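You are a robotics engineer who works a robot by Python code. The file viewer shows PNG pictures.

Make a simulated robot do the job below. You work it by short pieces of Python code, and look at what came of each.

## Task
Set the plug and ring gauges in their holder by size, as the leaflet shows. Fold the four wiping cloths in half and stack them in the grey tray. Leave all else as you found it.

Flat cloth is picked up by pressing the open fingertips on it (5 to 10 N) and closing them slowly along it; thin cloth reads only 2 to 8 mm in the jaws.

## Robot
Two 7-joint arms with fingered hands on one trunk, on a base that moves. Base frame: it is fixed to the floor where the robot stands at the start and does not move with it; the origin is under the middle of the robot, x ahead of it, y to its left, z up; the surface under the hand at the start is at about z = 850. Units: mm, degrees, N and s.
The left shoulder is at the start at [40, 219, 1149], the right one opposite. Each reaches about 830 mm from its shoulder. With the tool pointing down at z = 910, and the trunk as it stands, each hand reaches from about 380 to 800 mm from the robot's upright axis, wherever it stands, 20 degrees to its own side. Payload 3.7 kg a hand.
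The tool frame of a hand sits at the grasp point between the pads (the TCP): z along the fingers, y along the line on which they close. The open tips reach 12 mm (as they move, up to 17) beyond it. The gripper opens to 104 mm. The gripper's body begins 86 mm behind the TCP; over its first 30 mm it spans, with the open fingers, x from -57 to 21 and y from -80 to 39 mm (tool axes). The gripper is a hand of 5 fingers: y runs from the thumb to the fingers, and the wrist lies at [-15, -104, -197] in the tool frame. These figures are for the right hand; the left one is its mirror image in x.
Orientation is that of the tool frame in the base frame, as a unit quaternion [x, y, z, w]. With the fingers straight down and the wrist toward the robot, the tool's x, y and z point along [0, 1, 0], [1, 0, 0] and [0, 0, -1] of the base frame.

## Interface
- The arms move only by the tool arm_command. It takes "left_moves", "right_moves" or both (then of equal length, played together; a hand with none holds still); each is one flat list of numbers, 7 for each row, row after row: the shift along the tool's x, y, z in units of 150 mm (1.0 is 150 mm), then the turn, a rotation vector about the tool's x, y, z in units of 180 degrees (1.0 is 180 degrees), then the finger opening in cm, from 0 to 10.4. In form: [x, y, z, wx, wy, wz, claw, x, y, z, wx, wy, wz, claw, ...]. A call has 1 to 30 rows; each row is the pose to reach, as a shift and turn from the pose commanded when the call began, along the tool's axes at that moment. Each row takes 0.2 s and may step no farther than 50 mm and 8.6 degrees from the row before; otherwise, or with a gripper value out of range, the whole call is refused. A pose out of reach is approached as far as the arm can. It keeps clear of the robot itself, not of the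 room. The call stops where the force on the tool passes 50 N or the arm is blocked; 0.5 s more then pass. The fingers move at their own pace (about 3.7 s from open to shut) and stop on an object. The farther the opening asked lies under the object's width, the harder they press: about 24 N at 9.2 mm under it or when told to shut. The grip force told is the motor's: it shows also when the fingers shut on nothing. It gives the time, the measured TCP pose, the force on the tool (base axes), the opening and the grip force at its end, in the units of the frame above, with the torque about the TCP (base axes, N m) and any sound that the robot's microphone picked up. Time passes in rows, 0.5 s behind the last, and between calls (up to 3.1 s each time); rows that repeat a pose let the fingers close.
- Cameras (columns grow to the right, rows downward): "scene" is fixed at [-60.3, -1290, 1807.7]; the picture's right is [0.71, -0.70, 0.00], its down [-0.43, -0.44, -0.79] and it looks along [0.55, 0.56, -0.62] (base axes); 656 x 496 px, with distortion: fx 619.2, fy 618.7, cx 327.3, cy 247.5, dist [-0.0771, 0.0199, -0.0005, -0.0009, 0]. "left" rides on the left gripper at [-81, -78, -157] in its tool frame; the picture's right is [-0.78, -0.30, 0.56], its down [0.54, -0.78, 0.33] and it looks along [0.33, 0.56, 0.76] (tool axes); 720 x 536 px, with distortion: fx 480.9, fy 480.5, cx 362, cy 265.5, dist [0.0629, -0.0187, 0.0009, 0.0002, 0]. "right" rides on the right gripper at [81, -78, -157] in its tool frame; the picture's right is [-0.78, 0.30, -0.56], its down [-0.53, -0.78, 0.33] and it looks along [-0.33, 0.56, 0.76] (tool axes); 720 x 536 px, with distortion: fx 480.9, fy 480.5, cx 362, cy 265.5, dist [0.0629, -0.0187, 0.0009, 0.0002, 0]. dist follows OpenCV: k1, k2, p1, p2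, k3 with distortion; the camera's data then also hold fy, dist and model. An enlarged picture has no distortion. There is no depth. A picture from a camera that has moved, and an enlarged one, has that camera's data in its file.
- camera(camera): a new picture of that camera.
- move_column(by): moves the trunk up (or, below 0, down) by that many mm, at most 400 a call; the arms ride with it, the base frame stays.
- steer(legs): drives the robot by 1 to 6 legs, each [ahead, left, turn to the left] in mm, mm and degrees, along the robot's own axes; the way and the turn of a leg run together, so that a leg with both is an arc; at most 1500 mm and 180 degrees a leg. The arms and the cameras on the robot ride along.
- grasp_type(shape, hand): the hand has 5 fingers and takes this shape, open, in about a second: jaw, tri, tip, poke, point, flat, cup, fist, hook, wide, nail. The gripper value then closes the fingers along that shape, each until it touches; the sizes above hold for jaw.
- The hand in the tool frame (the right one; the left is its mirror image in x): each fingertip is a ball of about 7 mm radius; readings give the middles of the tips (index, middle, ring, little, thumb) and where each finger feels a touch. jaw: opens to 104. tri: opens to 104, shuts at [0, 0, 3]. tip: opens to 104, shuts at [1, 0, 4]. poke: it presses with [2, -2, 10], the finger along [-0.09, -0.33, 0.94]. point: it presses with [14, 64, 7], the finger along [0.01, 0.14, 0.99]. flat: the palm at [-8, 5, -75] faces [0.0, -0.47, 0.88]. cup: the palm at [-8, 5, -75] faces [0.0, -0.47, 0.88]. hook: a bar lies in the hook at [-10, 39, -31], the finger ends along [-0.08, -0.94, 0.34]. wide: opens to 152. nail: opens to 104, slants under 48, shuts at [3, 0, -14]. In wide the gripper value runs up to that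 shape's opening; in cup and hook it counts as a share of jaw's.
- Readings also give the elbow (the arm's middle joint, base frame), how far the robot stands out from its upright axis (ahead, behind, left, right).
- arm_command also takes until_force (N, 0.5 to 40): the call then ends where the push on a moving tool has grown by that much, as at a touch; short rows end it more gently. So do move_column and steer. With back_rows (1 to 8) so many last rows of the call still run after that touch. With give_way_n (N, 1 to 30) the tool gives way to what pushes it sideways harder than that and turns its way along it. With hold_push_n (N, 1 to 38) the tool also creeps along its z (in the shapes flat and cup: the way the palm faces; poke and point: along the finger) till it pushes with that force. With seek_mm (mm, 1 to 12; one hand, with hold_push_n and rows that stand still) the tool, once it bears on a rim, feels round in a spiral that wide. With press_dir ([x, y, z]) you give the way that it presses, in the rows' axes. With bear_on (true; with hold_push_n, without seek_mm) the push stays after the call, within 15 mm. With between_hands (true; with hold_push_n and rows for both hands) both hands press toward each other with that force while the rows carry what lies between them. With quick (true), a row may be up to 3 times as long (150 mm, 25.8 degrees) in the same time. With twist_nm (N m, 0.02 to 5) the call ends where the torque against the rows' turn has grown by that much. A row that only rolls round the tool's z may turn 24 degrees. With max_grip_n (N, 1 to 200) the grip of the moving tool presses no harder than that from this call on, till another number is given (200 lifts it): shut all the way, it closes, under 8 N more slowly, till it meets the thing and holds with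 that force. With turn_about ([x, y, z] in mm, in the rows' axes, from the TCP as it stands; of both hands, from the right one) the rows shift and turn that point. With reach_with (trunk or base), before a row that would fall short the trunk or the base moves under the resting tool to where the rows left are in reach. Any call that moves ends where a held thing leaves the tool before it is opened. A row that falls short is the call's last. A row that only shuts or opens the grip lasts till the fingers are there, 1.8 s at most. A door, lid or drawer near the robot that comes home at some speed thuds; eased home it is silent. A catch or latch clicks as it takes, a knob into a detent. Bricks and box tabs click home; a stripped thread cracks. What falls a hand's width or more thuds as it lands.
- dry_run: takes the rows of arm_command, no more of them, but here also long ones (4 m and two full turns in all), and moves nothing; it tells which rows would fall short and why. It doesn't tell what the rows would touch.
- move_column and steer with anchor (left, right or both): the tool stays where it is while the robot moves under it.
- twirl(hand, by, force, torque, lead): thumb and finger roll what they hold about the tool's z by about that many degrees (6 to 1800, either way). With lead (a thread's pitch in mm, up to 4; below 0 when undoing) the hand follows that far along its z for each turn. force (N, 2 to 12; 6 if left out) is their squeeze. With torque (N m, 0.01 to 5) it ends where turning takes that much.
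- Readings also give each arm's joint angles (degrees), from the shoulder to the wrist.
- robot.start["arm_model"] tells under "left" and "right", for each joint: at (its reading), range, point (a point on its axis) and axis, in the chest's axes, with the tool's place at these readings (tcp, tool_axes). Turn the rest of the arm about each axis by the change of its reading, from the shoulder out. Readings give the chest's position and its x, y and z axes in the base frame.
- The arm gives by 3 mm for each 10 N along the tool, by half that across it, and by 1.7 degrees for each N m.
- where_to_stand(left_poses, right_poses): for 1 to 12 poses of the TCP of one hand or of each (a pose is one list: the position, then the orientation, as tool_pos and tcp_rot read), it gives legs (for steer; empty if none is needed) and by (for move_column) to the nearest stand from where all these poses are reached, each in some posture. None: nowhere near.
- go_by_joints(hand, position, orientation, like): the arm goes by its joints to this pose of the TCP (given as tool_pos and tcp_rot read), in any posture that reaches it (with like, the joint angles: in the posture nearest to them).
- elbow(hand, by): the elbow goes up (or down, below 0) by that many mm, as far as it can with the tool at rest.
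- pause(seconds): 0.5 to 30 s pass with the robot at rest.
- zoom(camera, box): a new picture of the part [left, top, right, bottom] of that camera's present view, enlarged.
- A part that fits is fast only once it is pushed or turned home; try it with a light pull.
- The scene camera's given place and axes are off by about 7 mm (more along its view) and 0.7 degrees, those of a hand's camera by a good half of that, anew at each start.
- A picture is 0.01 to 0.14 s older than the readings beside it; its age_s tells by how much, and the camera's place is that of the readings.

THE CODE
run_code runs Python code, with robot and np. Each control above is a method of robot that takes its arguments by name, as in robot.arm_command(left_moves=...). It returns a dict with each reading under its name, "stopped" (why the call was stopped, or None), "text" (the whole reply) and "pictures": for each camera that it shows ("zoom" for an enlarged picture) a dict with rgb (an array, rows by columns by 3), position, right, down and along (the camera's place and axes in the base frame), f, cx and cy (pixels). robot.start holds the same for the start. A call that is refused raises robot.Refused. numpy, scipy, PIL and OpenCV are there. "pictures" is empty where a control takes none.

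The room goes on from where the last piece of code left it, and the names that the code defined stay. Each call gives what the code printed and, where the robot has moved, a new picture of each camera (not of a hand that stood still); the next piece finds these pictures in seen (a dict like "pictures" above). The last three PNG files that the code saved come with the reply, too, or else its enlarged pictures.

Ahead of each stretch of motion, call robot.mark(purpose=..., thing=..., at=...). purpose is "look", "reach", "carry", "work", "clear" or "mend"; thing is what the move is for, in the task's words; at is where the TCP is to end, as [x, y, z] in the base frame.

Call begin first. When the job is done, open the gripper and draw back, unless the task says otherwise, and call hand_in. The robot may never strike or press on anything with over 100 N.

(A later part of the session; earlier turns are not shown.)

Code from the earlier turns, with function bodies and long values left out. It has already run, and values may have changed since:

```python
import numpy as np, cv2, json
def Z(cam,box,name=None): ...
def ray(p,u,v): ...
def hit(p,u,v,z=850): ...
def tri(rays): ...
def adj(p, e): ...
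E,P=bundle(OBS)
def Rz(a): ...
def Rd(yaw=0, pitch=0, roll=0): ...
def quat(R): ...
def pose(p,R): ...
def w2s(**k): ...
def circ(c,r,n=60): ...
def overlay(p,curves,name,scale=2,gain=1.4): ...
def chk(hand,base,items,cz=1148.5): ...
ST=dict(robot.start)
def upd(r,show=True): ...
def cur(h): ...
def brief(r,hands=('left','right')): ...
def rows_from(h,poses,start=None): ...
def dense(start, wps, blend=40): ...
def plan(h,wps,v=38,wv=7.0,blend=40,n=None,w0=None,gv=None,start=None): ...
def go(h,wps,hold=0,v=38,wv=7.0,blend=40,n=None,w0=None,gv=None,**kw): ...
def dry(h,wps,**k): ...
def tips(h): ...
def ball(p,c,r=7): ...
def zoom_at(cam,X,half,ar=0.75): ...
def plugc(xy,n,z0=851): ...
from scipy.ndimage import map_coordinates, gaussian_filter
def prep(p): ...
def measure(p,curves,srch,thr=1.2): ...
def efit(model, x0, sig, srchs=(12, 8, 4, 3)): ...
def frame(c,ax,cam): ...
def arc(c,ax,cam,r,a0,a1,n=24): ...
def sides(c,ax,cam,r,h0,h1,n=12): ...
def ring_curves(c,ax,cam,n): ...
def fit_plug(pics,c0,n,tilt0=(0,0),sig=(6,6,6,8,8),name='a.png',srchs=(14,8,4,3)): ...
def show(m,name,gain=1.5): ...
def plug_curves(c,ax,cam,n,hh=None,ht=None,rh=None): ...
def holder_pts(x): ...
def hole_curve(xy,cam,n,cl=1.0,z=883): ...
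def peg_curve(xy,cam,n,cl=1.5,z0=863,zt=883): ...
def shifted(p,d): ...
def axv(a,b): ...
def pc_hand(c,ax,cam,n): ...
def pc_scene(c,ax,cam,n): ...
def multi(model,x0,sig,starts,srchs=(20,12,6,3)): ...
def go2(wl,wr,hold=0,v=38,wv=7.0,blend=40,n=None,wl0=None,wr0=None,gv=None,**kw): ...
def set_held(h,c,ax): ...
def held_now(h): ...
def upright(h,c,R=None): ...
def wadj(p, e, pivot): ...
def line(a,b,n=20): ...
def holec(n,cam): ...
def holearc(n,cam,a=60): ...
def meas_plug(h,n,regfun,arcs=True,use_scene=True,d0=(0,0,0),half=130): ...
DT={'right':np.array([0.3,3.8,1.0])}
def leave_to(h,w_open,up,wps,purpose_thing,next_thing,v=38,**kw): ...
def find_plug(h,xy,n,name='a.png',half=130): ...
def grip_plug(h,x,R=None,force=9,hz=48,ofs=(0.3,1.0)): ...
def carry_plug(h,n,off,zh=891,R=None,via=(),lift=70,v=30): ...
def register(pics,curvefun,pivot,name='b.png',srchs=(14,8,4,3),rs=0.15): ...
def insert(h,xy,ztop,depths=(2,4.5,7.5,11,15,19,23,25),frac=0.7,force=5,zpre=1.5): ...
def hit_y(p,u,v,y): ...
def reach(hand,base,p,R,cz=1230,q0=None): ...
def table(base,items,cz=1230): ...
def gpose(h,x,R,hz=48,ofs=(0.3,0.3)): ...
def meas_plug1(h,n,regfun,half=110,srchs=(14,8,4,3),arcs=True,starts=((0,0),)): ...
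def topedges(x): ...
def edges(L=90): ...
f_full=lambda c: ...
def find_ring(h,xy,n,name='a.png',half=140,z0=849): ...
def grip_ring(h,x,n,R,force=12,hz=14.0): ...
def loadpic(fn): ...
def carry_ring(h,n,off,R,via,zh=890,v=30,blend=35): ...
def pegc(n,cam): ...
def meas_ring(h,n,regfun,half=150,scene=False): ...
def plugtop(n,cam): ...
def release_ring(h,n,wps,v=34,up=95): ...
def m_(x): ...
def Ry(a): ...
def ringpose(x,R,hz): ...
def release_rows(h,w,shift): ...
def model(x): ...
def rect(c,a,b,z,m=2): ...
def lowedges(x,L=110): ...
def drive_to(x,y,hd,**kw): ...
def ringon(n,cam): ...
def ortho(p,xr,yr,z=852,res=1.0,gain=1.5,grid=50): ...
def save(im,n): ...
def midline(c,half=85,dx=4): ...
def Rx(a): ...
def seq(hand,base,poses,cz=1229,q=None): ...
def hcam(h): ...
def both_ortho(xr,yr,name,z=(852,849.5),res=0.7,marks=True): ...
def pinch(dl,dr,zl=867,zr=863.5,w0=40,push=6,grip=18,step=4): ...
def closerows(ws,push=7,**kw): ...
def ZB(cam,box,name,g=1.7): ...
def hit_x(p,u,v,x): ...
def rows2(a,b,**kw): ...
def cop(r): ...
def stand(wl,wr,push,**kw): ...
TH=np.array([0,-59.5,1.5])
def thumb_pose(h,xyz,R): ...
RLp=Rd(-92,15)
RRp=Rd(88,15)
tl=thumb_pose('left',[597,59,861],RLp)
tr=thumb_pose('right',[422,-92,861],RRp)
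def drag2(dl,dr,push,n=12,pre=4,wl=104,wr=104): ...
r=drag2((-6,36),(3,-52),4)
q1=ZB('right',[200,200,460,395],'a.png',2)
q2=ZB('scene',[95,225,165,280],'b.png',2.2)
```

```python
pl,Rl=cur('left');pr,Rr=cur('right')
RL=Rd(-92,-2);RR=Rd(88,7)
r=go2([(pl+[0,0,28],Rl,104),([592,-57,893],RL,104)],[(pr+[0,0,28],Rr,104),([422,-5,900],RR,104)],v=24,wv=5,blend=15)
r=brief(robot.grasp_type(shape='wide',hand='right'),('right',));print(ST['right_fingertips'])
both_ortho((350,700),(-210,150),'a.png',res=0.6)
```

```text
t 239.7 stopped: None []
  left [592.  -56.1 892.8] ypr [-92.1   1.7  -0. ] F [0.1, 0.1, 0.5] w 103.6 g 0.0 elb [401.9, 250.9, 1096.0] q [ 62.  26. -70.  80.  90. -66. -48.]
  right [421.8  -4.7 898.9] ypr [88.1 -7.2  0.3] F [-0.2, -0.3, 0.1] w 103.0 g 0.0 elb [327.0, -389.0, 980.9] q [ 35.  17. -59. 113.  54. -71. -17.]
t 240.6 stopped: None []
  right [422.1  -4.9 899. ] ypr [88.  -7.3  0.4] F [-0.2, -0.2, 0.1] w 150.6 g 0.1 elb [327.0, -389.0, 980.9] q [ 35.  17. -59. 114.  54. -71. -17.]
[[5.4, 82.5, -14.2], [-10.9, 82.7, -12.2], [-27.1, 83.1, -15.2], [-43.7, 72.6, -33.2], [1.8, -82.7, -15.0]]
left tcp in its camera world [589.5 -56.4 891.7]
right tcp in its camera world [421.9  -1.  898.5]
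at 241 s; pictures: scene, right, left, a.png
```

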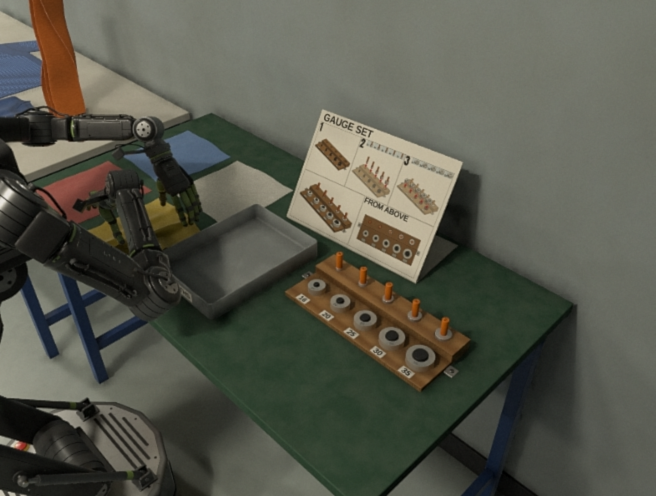

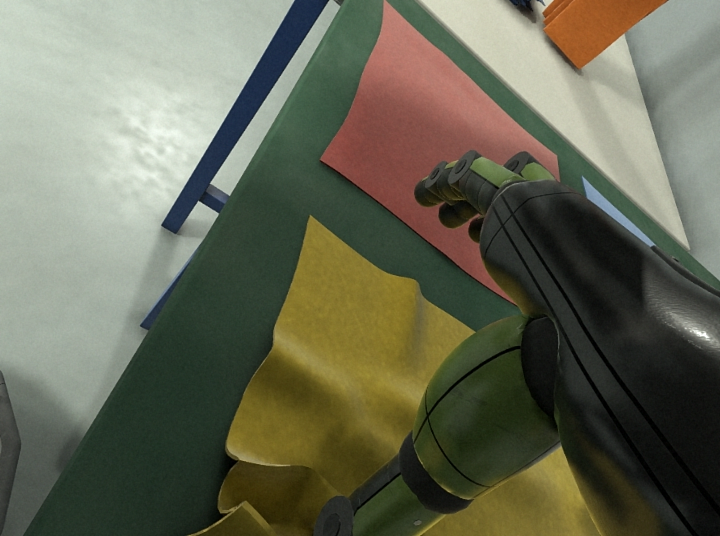

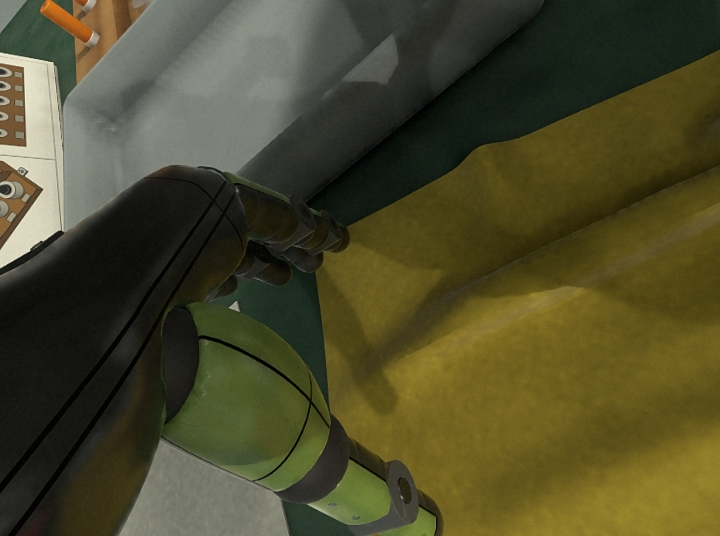

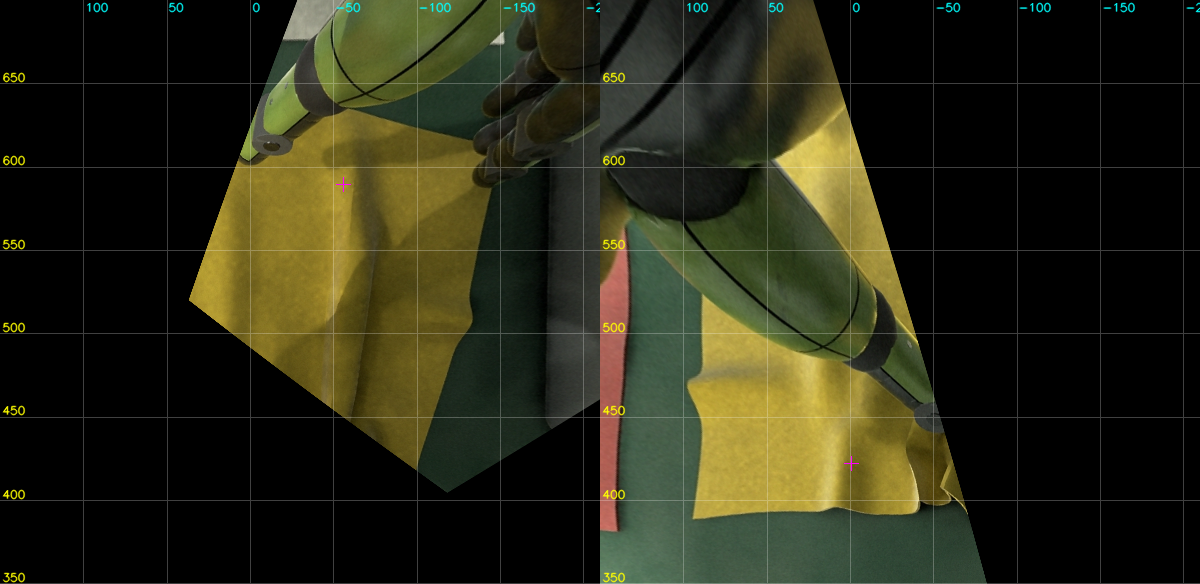

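```python
Rr=cur('right')[1];Rl=cur('left')[1]
tr=np.array([420,-85,860.])-Rr@(np.array(ST['right_fingertips'][4])+DT['right']);tl=np.array([590,-56,867.])
r=go2([(tl,Rl,104)],[(tr,Rr,152)],v=14)
print('thumb',tips('right')[4]+Rr@DT['right'],tips('left')[:2]+Rl@DT['left'])
def drag2(dl,dr,push,n=12,pre=4,wl=104,wr=104,dirn=(0,0,1)):
    pl,Rl=cur('left');pr,Rr=cur('right');u=np.r_[np.zeros(pre),np.linspace(0,1,n+1)[1:],1]
    a=[(pl+np.array([*dl,0])*s,Rl,wl) for s in u];b=[(pr+np.array([*dr,0])*s,Rr,wr) for s in u]
    return rows2(a,b,hold_push_n=push)
r=drag2((0,-10),(0,-60),3,n=14,pre=5,wr=152)
print(r.get('left_touch'),r.get('right_touch'))
both_ortho((350,700),(-210,150),'a.png',res=0.6)
q3=ZB('scene',[70,170,220,285],'b.png',2)
```

```text
t 242.4 stopped: None []
  left [589.9 -56.  866.4] ypr [-92.1   1.6  -0. ] F [-0.1, -0.6, 0.0] w 103.6 g 0.0 elb [396.9, 247.0, 1083.9] q [ 59.  26. -71.  78.  88. -64. -50.]
  right [424.3  -5.  855.8] ypr [88.1 -7.3  0.3] F [-0.1, -0.4, -0.2] w 152.0 g 0.1 elb [311.9, -393.0, 970.9] q [ 31.  18. -60. 108.  53. -65. -22.]
thumb [422.1 -86.5 859.1] [[ 579.2 -113.5  860.7]
 [ 596.  -115.1  859. ]]
t 246.9 stopped: None []
  left [589.6 -65.2 863.7] ypr [-92.1   1.3   0.1] F [-0.7, 2.0, 3.7] w 103.6 g 0.0 elb [399.0, 239.8, 1080.8] q [ 59.  24. -71.  78.  88. -64. -50.]
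  right [424.7 -62.7 852.5] ypr [88.  -6.8  0.2] F [-0.1, 2.6, 3.7] w 152.0 g 0.0 elb [295.9, -444.0, 982.1] q [ 30.  28. -58. 113.  59. -64. -26.]
None None
left tcp in its camera world [586.9 -65.1 862.5]
right tcp in its camera world [424.5 -58.8 852. ]
at 247 s; pictures: scene, right, left, a.png, b.png
```

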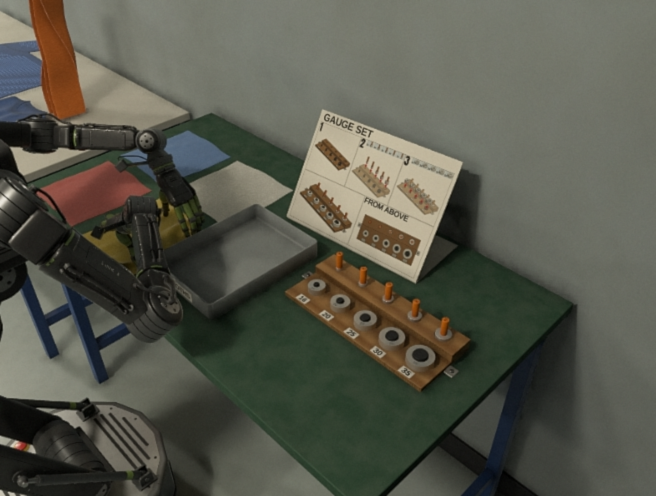

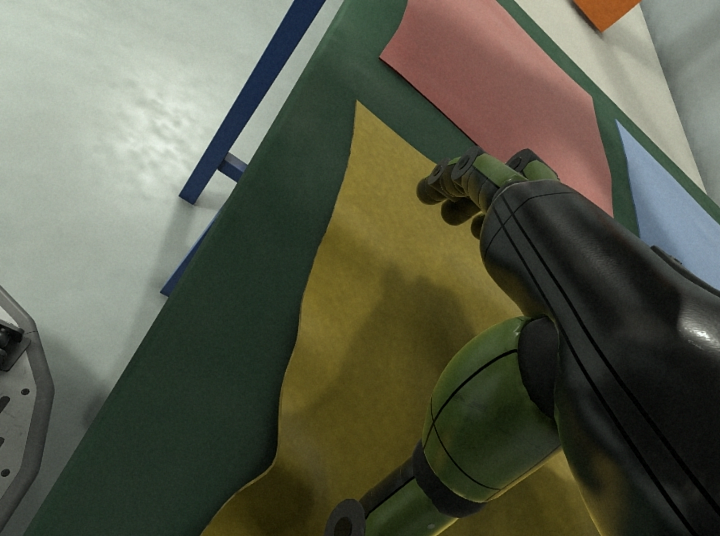

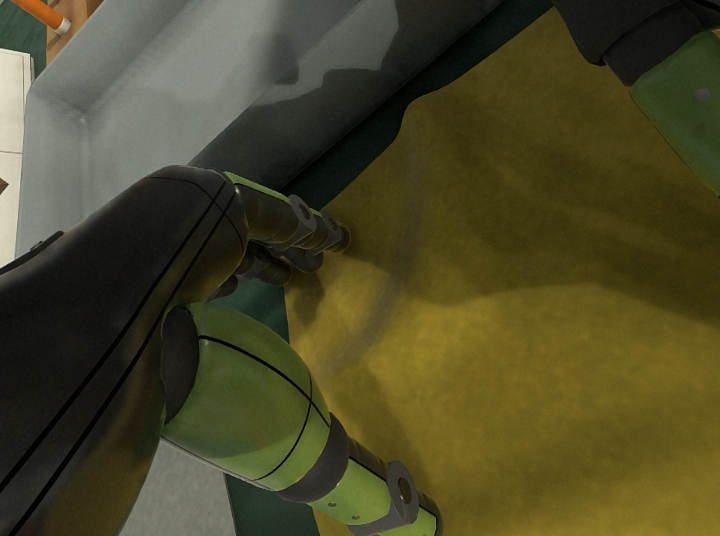

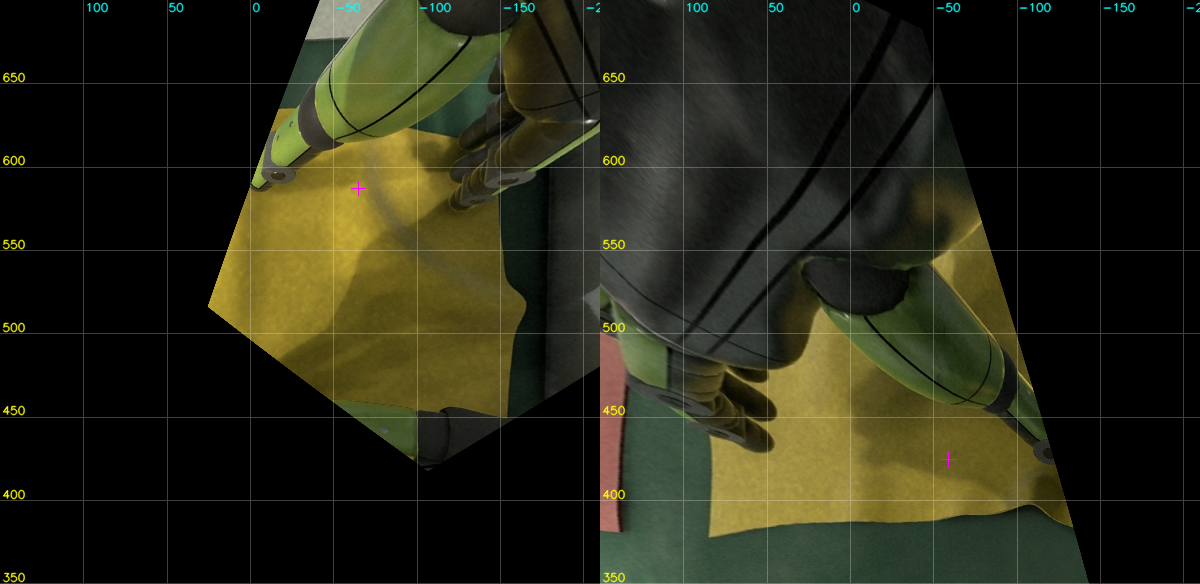

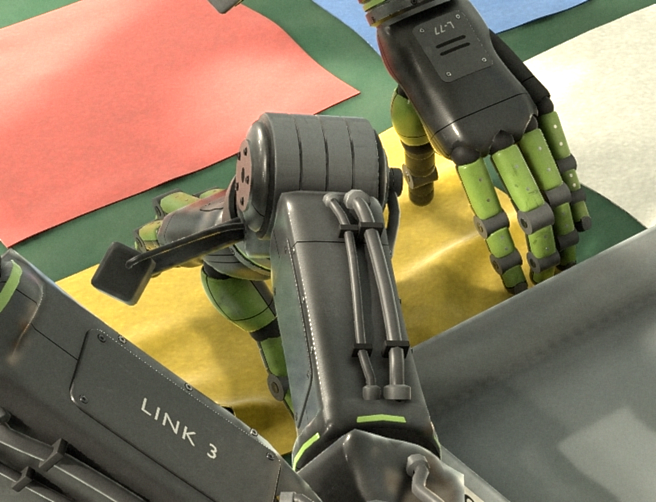

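```python
pl,Rl=cur('left');pr,Rr=cur('right')
RL=Rd(-89,1.0);RR=Rd(91,1.0)
r=go2([(pl+[0,0,25],Rl,104),([594,-34.5,897],RL,56)],[(pr+[0,0,28],Rr,152),([426,-44,897],RR,152)],v=20,wv=5,blend=12)
r=brief(robot.grasp_type(shape='jaw',hand='right'),('right',))
both_ortho((350,700),(-210,150),'a.png',res=0.6)
```

```text
t 249.0 stopped: None []
  left [594.4 -35.1 896.4] ypr [-88.9  -0.5  -0.3] F [-0.1, -0.3, -0.1] w 55.2 g 0.0 elb [388.9, 270.0, 1092.0] q [ 60.  30. -67.  82.  90. -66. -48.]
  right [426.2 -45.1 894.1] ypr [91.  -1.6  0.1] F [-0.3, 0.3, 0.1] w 152.0 g 0.1 elb [336.1, -413.0, 997.0] q [ 38.  22. -59. 114.  59. -75. -19.]
t 249.9 stopped: None []
  right [426.2 -45.  894.1] ypr [91.  -1.6  0.1] F [0.0, -0.3, 0.1] w 96.6 g 0.0 elb [336.1, -413.0, 997.0] q [ 38.  22. -59. 114.  59. -75. -19.]
left tcp in its camera world [591.7 -35.3 895.1]
right tcp in its camera world [425.8 -41.2 893.2]
at 250 s; pictures: scene, right, left, a.png
```

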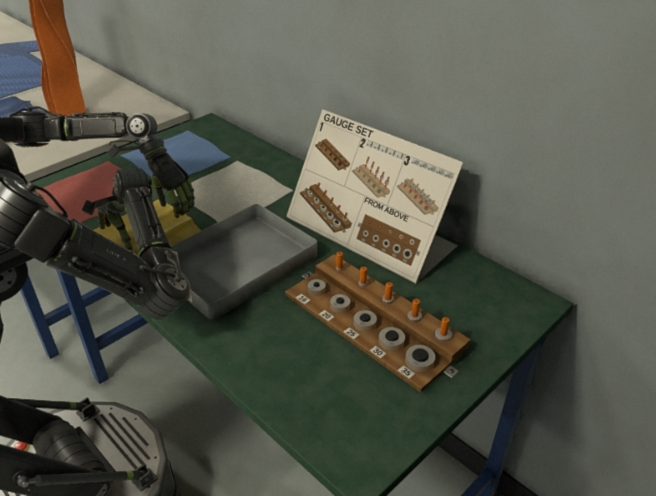

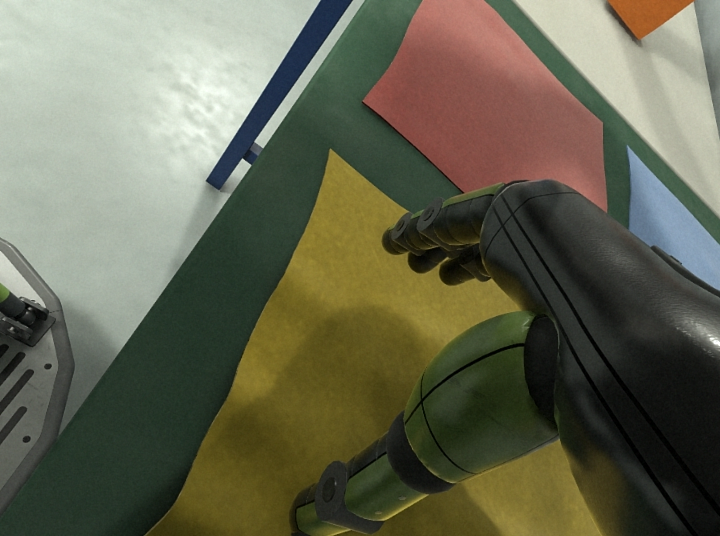

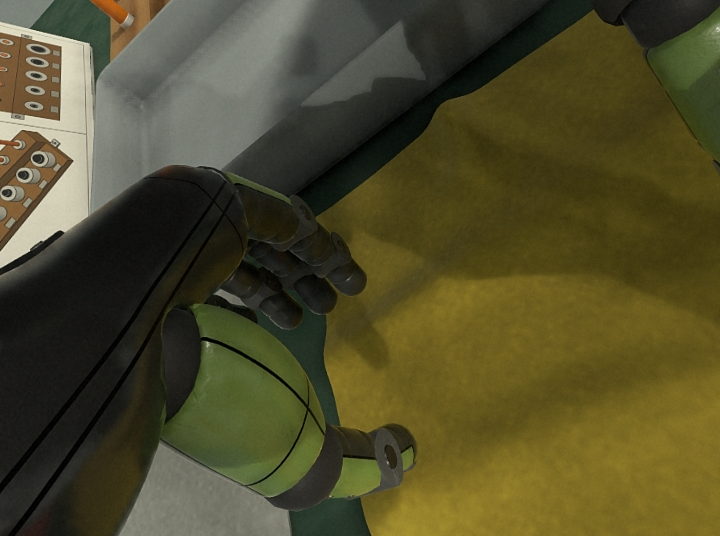

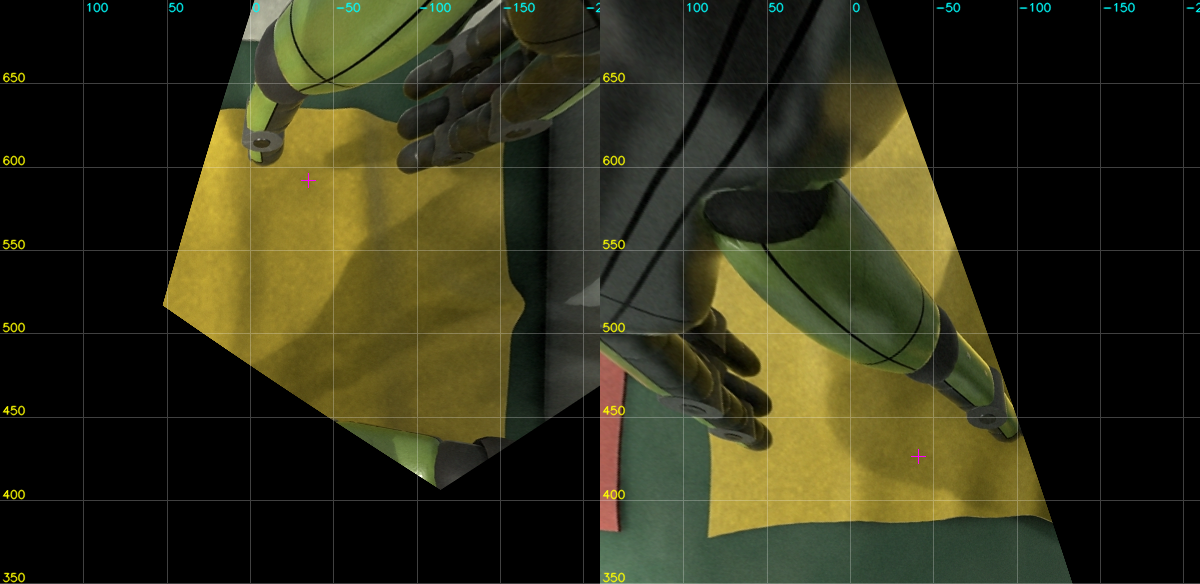

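```python
pts={'corner':((107,355),(170,374)),'peakA':((353,222),(175,231)),'valley':((279,262),(172,283)),'peakB':((325,162),(138,233)),'valleyB':((277,168),(128,263))}
Q={}
for k,(a,b) in pts.items():
    X,e=tri([ray(q1,*a),ray(q2,*b)]);Q[k]=X;print(k,X,e)
ks=list(Q)
print([round(float(np.linalg.norm(Q[a]-Q[b])),1) for a,b in zip(ks,ks[1:])])
print('kink',[(z,hit(q1,190,302,z).round(1),np.linalg.norm(hit(q1,190,302,z)-hit(q1,107,355,851)).round(1)) for z in(851,854,857)])
lz=adj(Z('left',[300,60,720,420]),E['l'])
im=ortho(lz,(440,650),(-170,50),853,0.3,gain=1,grid=0).astype(float).sum(2)
im=im/gaussian_filter(im+1,40);save(np.clip((im-0.75)*510,0,255).astype(np.uint8),'a.png')
```

```text
corner [378.3 -89.  850.1] [0.8, 0.8]
peakA [401.5 -58.8 869.4] [1.0, 1.0]
valley [395.8 -63.  857.3] [0.3, 0.3]
peakB [395.3 -48.  866.5] [1.0, 1.0]
valleyB [391.3 -45.3 856.9] [1.0, 1.0]
[42.7, 14.0, 17.6, 10.8]
kink [(851, array([386. , -73.7, 851. ]), np.float64(18.0)), (854, array([385.1, -76.2, 854. ]), np.float64(15.7)), (857, array([384.1, -78.7, 857. ]), np.float64(14.1))]
at 252 s; pictures: a.png
```

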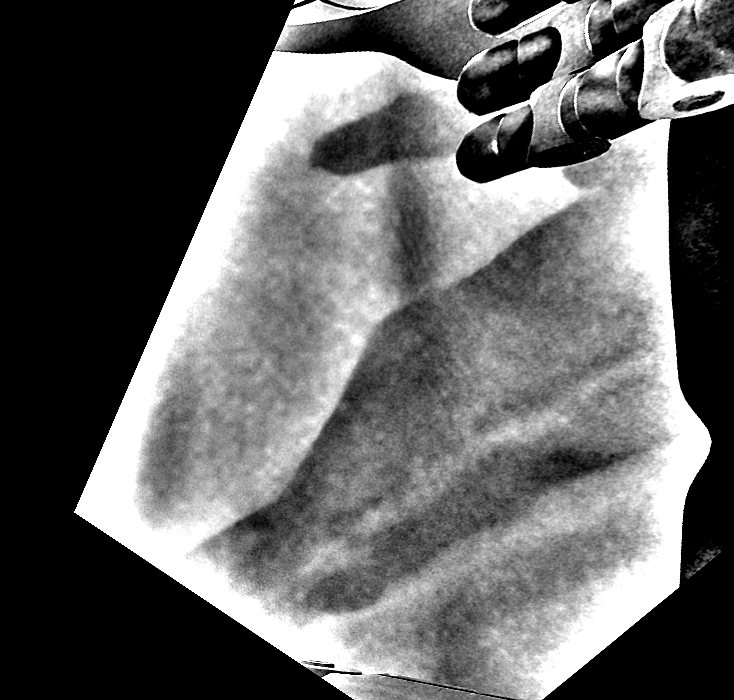

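```python
robot.mark(purpose='work',thing='yellow wiping cloth',at=[594,-34,862])
RL=Rd(-89,0.8);RR=Rd(91,0.8)
a=plan('left',[([594,-34.5,880],RL,60),([594,-34.5,866],RL,60)],n=8,w0=56);b=plan('right',[([426,-44.5,880],RR,60),([426,-44.5,865.5],RR,60)],n=8)
r=rows2(a,b)
ws=[60]*5+list(np.arange(56,26,-4.0))
r=stand(ws,ws,6,max_grip_n=200);cop(r)
both_ortho((350,700),(-210,150),'a.png',res=0.6)
```

```text
t 254.1 stopped: None []
  left [593.9 -34.1 866. ] ypr [-89.   -0.8  -0. ] F [-0.3, 0.1, 0.2] w 60.2 g 0.1 elb [384.1, 265.9, 1078.1] q [ 56.  30. -67.  80.  90. -63. -52.]
  right [426.1 -45.  865.5] ypr [91.  -0.5 -0.1] F [-0.2, -0.2, 0.3] w 61.9 g 0.1 elb [328.0, -412.9, 990.0] q [ 36.  22. -61. 112.  57. -72. -22.]
t 259.8 stopped: None []
  left [593.9 -37.  863. ] ypr [-89.1  -1.    0.1] F [-0.3, -3.9, 7.0] w 25.8 g 0.0 elb [384.0, 262.9, 1075.9] q [ 56.  29. -67.  79.  90. -63. -52.]
  right [425.5 -43.5 861.9] ypr [91.1 -1.  -0.2] F [0.0, 0.3, 7.5] w 25.8 g 1.3 elb [326.1, -412.2, 989.0] q [ 35.  21. -62. 111.  57. -71. -22.]
left Fz 5.5 centre of pressure in tool x,y [-12. -13.] tips [[-6.4, 20.9, 3.4], [10.7, 22.1, 4.1], [-0.7, -20.3, 3.7]]
right Fz 5.5 centre of pressure in tool x,y [-4. 11.] tips [[5.8, 21.0, 3.5], [-11.4, 22.0, 3.7], [0.8, -13.5, 1.9]]
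left tcp in its camera world [591.2 -37.1 861.8]
right tcp in its camera world [425.1 -39.7 861. ]
at 260 s; pictures: scene, right, left, a.png
```

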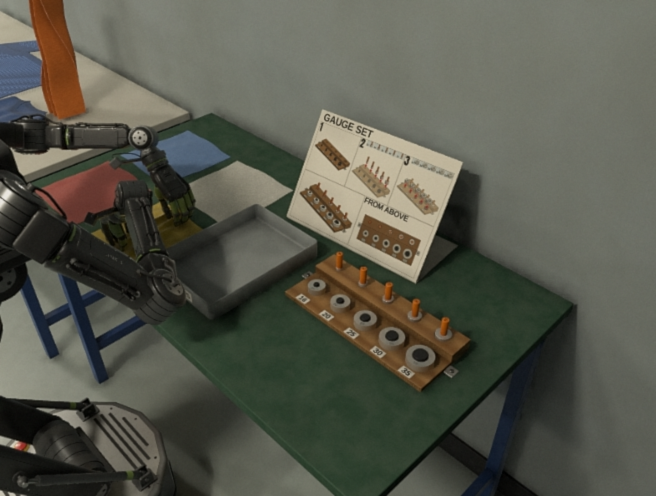

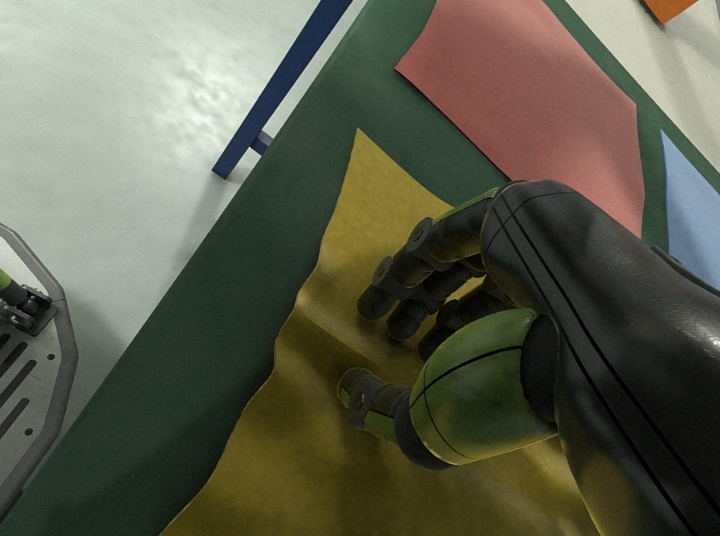

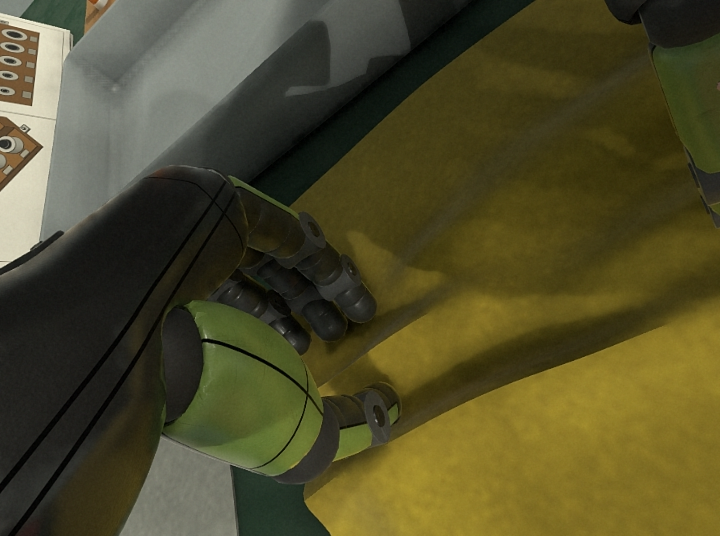

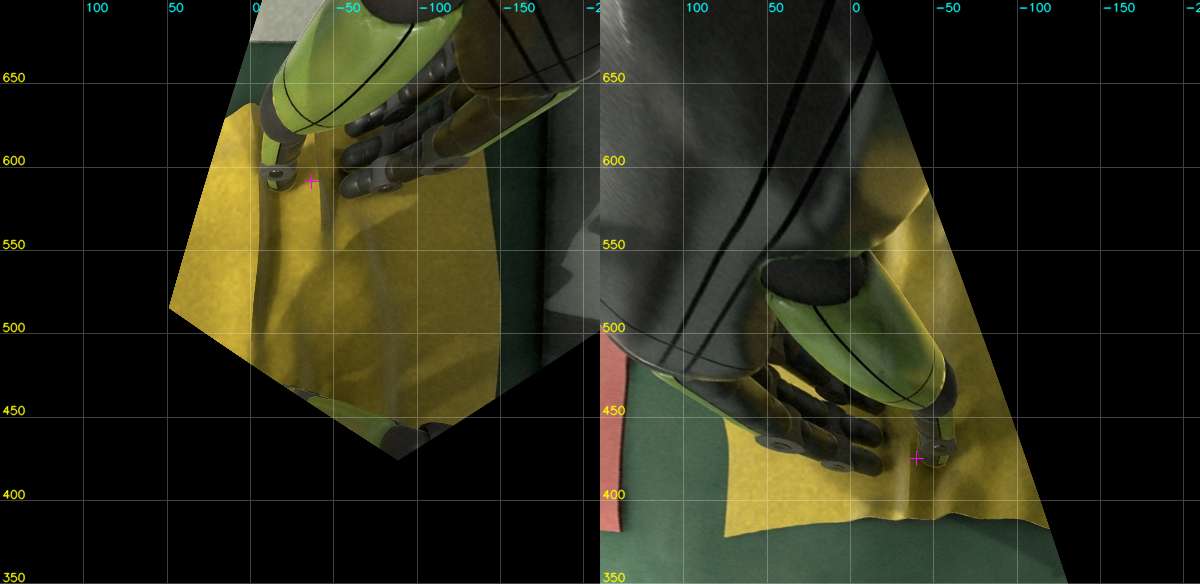

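```python
ws=[24,20,16,12,8,4,0,0,0]
r=stand(ws,ws,6,max_grip_n=200);cop(r)
print(r.get('left_touch'),r.get('right_touch'))
ra=ZB('right',[250,240,480,440],'a.png',2);la=ZB('left',[260,240,490,440],'b.png',2)
```

```text
t 263.1 stopped: None []
  left [594.8 -35.3 861.4] ypr [-89.   -1.    0.1] F [1.7, -0.8, 7.2] w 6.2 g 24.5 elb [383.0, 264.0, 1075.0] q [ 56.  29. -67.  79.  90. -63. -52.]
  right [425.6 -44.4 861.2] ypr [91.1 -0.8 -0.1] F [-1.0, -0.8, 6.4] w 11.5 g 24.2 elb [326.0, -413.0, 988.9] q [ 35.  22. -62. 111.  57. -71. -22.]
left Fz 5.8 centre of pressure in tool x,y [-7. 10.] tips [[-6.8, 8.4, 2.7], [10.8, 8.5, 3.2], [-1.3, -3.6, -0.2]]
right Fz 6.0 centre of pressure in tool x,y [ 3. 19.] tips [[5.0, 14.6, 3.0], [-11.2, 14.2, 2.9], [0.6, 0.0, -0.7]]
None None
at 263 s; pictures: scene, right, left, a.png, b.png
```

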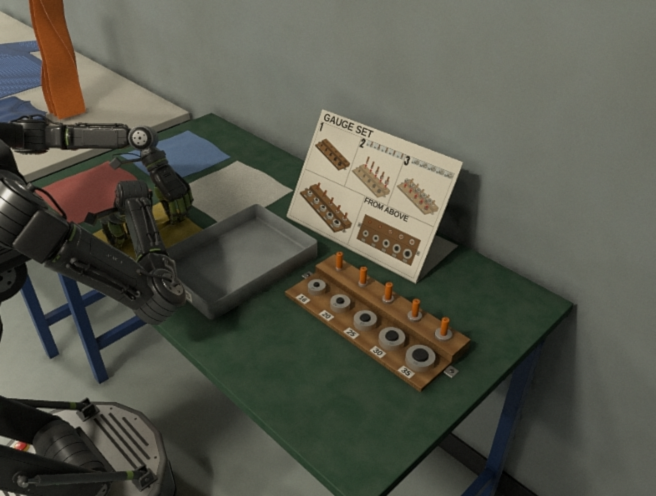

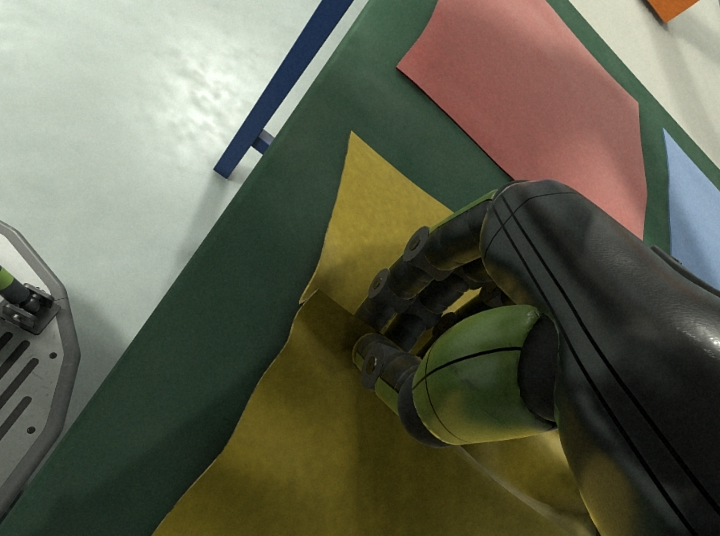

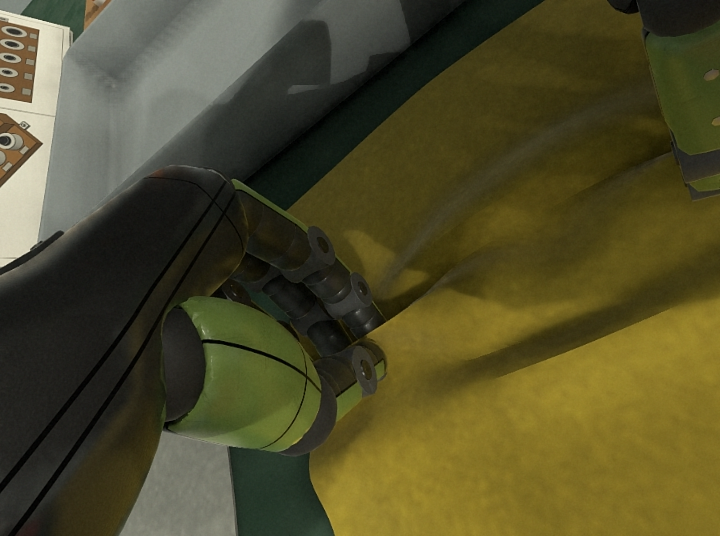

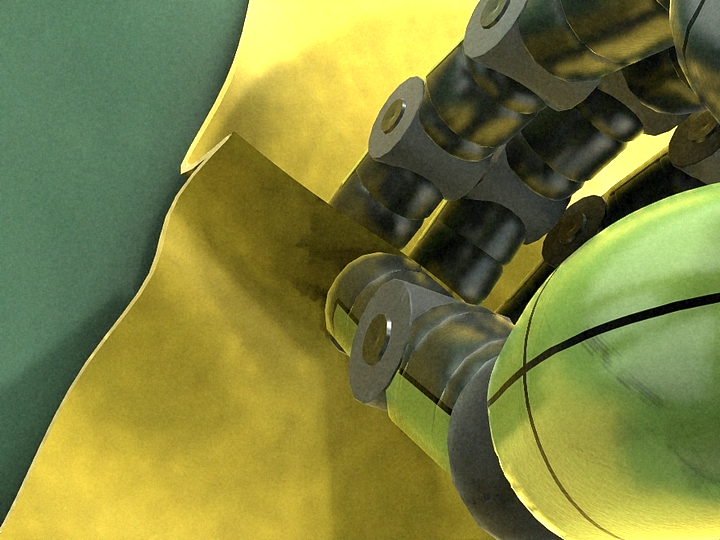

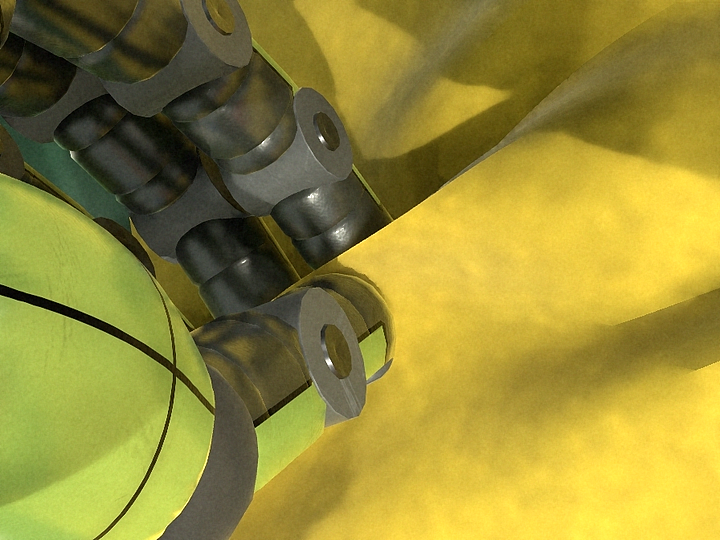

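```python
both_ortho((350,700),(-210,150),'a.png',res=0.6)
for h in('left','right'): print(h,tips(h)[[0,1,4]]+cur(h)[1]@DT[h])
q3=ZB('scene',[70,170,220,285],'b.png',2)
print('right cam: ridge at the near edge, foot',hit(ra,185,170,851),'peak',hit_x(ra,232,132,388))
```

```text
left tcp in its camera world [592.1 -35.4 860.2]
right tcp in its camera world [425.2 -40.6 860.3]
left [[585.5 -43.9 857.6]
 [603.1 -43.7 857.2]
 [590.7 -31.8 860.3]]
right [[419.9 -26.1 857.4]
 [436.1 -26.1 857.6]
 [424.6 -40.6 861. ]]
right cam: ridge at the near edge, foot [390.3 -32.3 851. ] peak [388.  -34.3 870.4]
at 263 s; pictures: a.png, b.png
```

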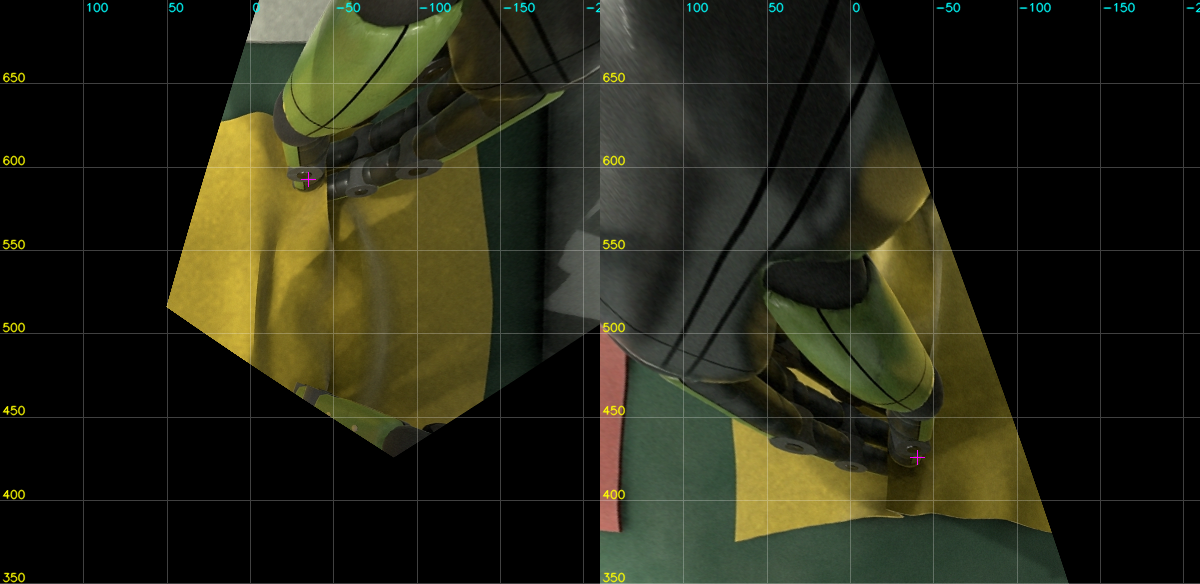

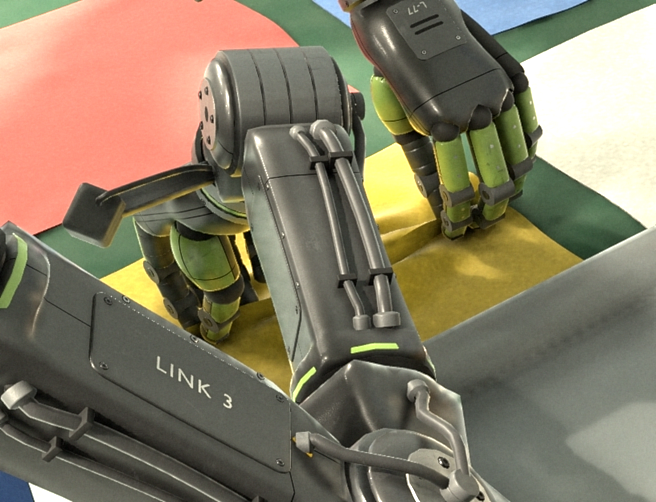

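```python
robot.mark(purpose='work',thing='yellow wiping cloth',at=[595,-35,1035])
pl,Rl=cur('left');pr,Rr=cur('right')
zs=[4,10,19,31,46,62,79,96,113,130,146,160,170,175]
r=rows2([(pl+[0.7,0,z],Rl,0) for z in zs],[(pr+[-0.7,0,z],Rr,0) for z in zs])
for h in('left','right'): print(ST[h+'_fingertips'])
q3=ZB('scene',[70,120,250,290],'b.png',2)
```

```text
t 266.4 stopped: None []
  left [ 593.9  -35.3 1032.9] ypr [-89.4  -0.8   0.2] F [-2.0, -0.2, -0.4] w 0.3 g 24.5 elb [410.0, 275.9, 1150.1] q [ 72.  32. -62.  89.  96. -77. -38.]
  right [ 425.9  -44.1 1033.9] ypr [90.9 -0.6 -0.2] F [2.1, -0.3, -0.5] w 10.9 g 24.1 elb [400.9, -383.9, 1056.8] q [ 54.  16. -51. 121.  71. -90.  -4.]
[[-13.2, 3.2, 1.1], [11.1, 8.7, 3.5], [27.6, 2.0, -0.4], [43.8, 4.6, -12.0], [1.2, -0.2, 0.2]]
[[5.0, 14.6, 3.0], [-10.4, 13.0, 2.2], [-27.5, 9.9, 0.6], [-41.8, 11.3, -11.2], [0.6, 0.0, -0.7]]
at 266 s; pictures: scene, right, left, b.png
```

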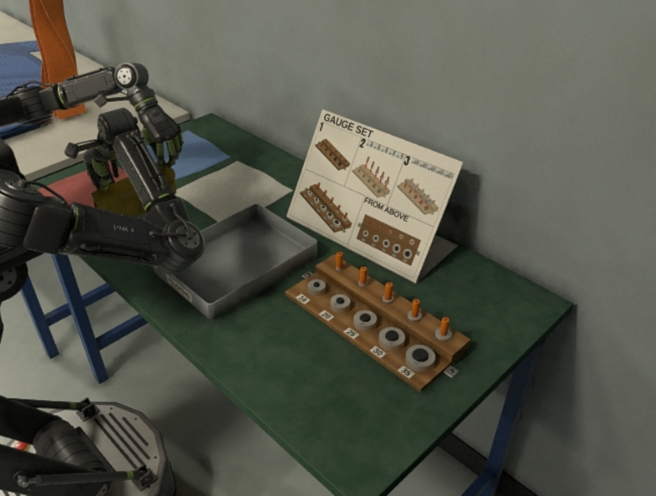

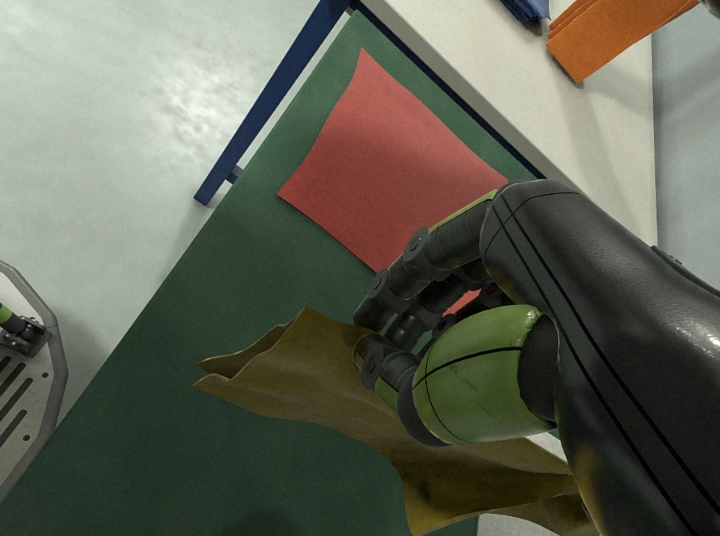

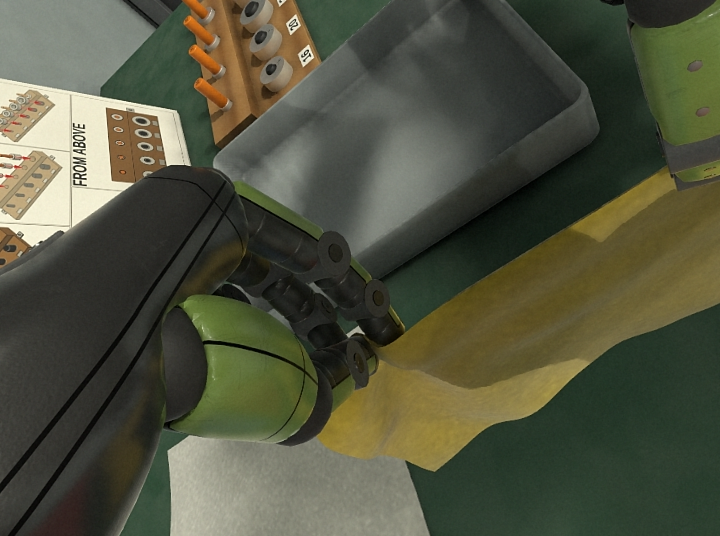

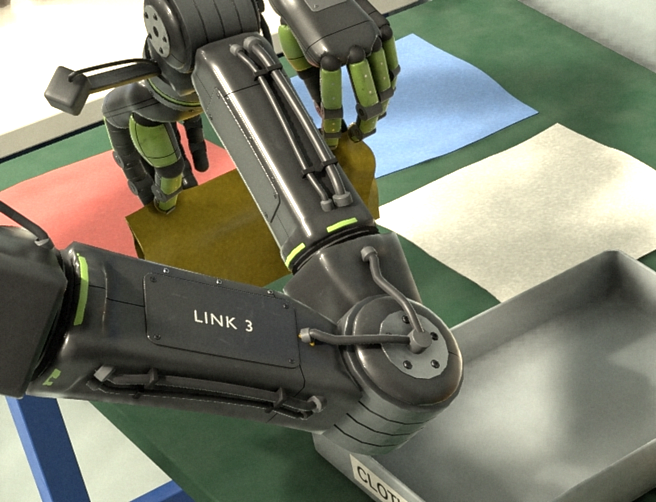

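```python
robot.mark(purpose='carry',thing='yellow wiping cloth',at=[684,-330,868])
pl,Rl=cur('left');pr,Rr=cur('right')
r=rows2([(pl+[-2,0,2],Rl,0)],[(pr+[1.5,0,1],Rr,0)])
bx,by,bh=ST['robot x, y, heading']
r=drive_to(bx+90,by-182,0)
for h in('left','right'): print(ST[h+'_fingertips'])
q3=ZB('scene',[130,130,330,330],'b.png',2)
```

```text
t 267.1 stopped: None []
  left [ 591.8  -35.3 1034.8] ypr [-89.4  -0.8   0.1] F [-3.4, -0.5, -0.2] w 0.6 g 24.0 elb [410.0, 276.8, 1150.0] q [ 72.  32. -62.  89.  96. -77. -38.]
  right [ 427.7  -44.  1033.9] ypr [90.8 -0.6 -0.2] F [3.4, -0.1, 0.2] w 10.9 g 23.5 elb [402.1, -384.0, 1057.1] q [ 54.  16. -51. 120.  71. -90.  -5.]
t 269.2 stopped: None []
  left [ 684.9 -220.6 1034.6] ypr [-89.7  -0.8   0.2] F [-1.7, 0.0, -0.3] w 0.0 g 24.0 elb [502.0, 94.0, 1150.1] q [ 72.  32. -62.  89.  96. -77. -38.]
  right [ 519.6 -228.9 1033.5] ypr [90.7 -0.7 -0.1] F [1.4, -0.3, -0.3] w 10.9 g 24.1 elb [492.1, -568.1, 1056.8] q [ 54.  16. -51. 121.  72. -90.  -5.]
base [196.1, -278.0, -0.0] [198.5, -277.3, 1228.1]
[[-10.3, 5.0, 3.0], [10.8, 10.8, 5.4], [27.6, 2.0, -0.4], [43.8, 4.6, -12.0], [3.1, 1.1, 0.7]]
[[5.0, 14.6, 3.0], [-10.4, 13.0, 2.2], [-28.3, 11.4, -0.1], [-41.8, 11.3, -11.2], [0.6, 0.0, -0.7]]
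at 269 s; pictures: scene, right, left, b.png
```

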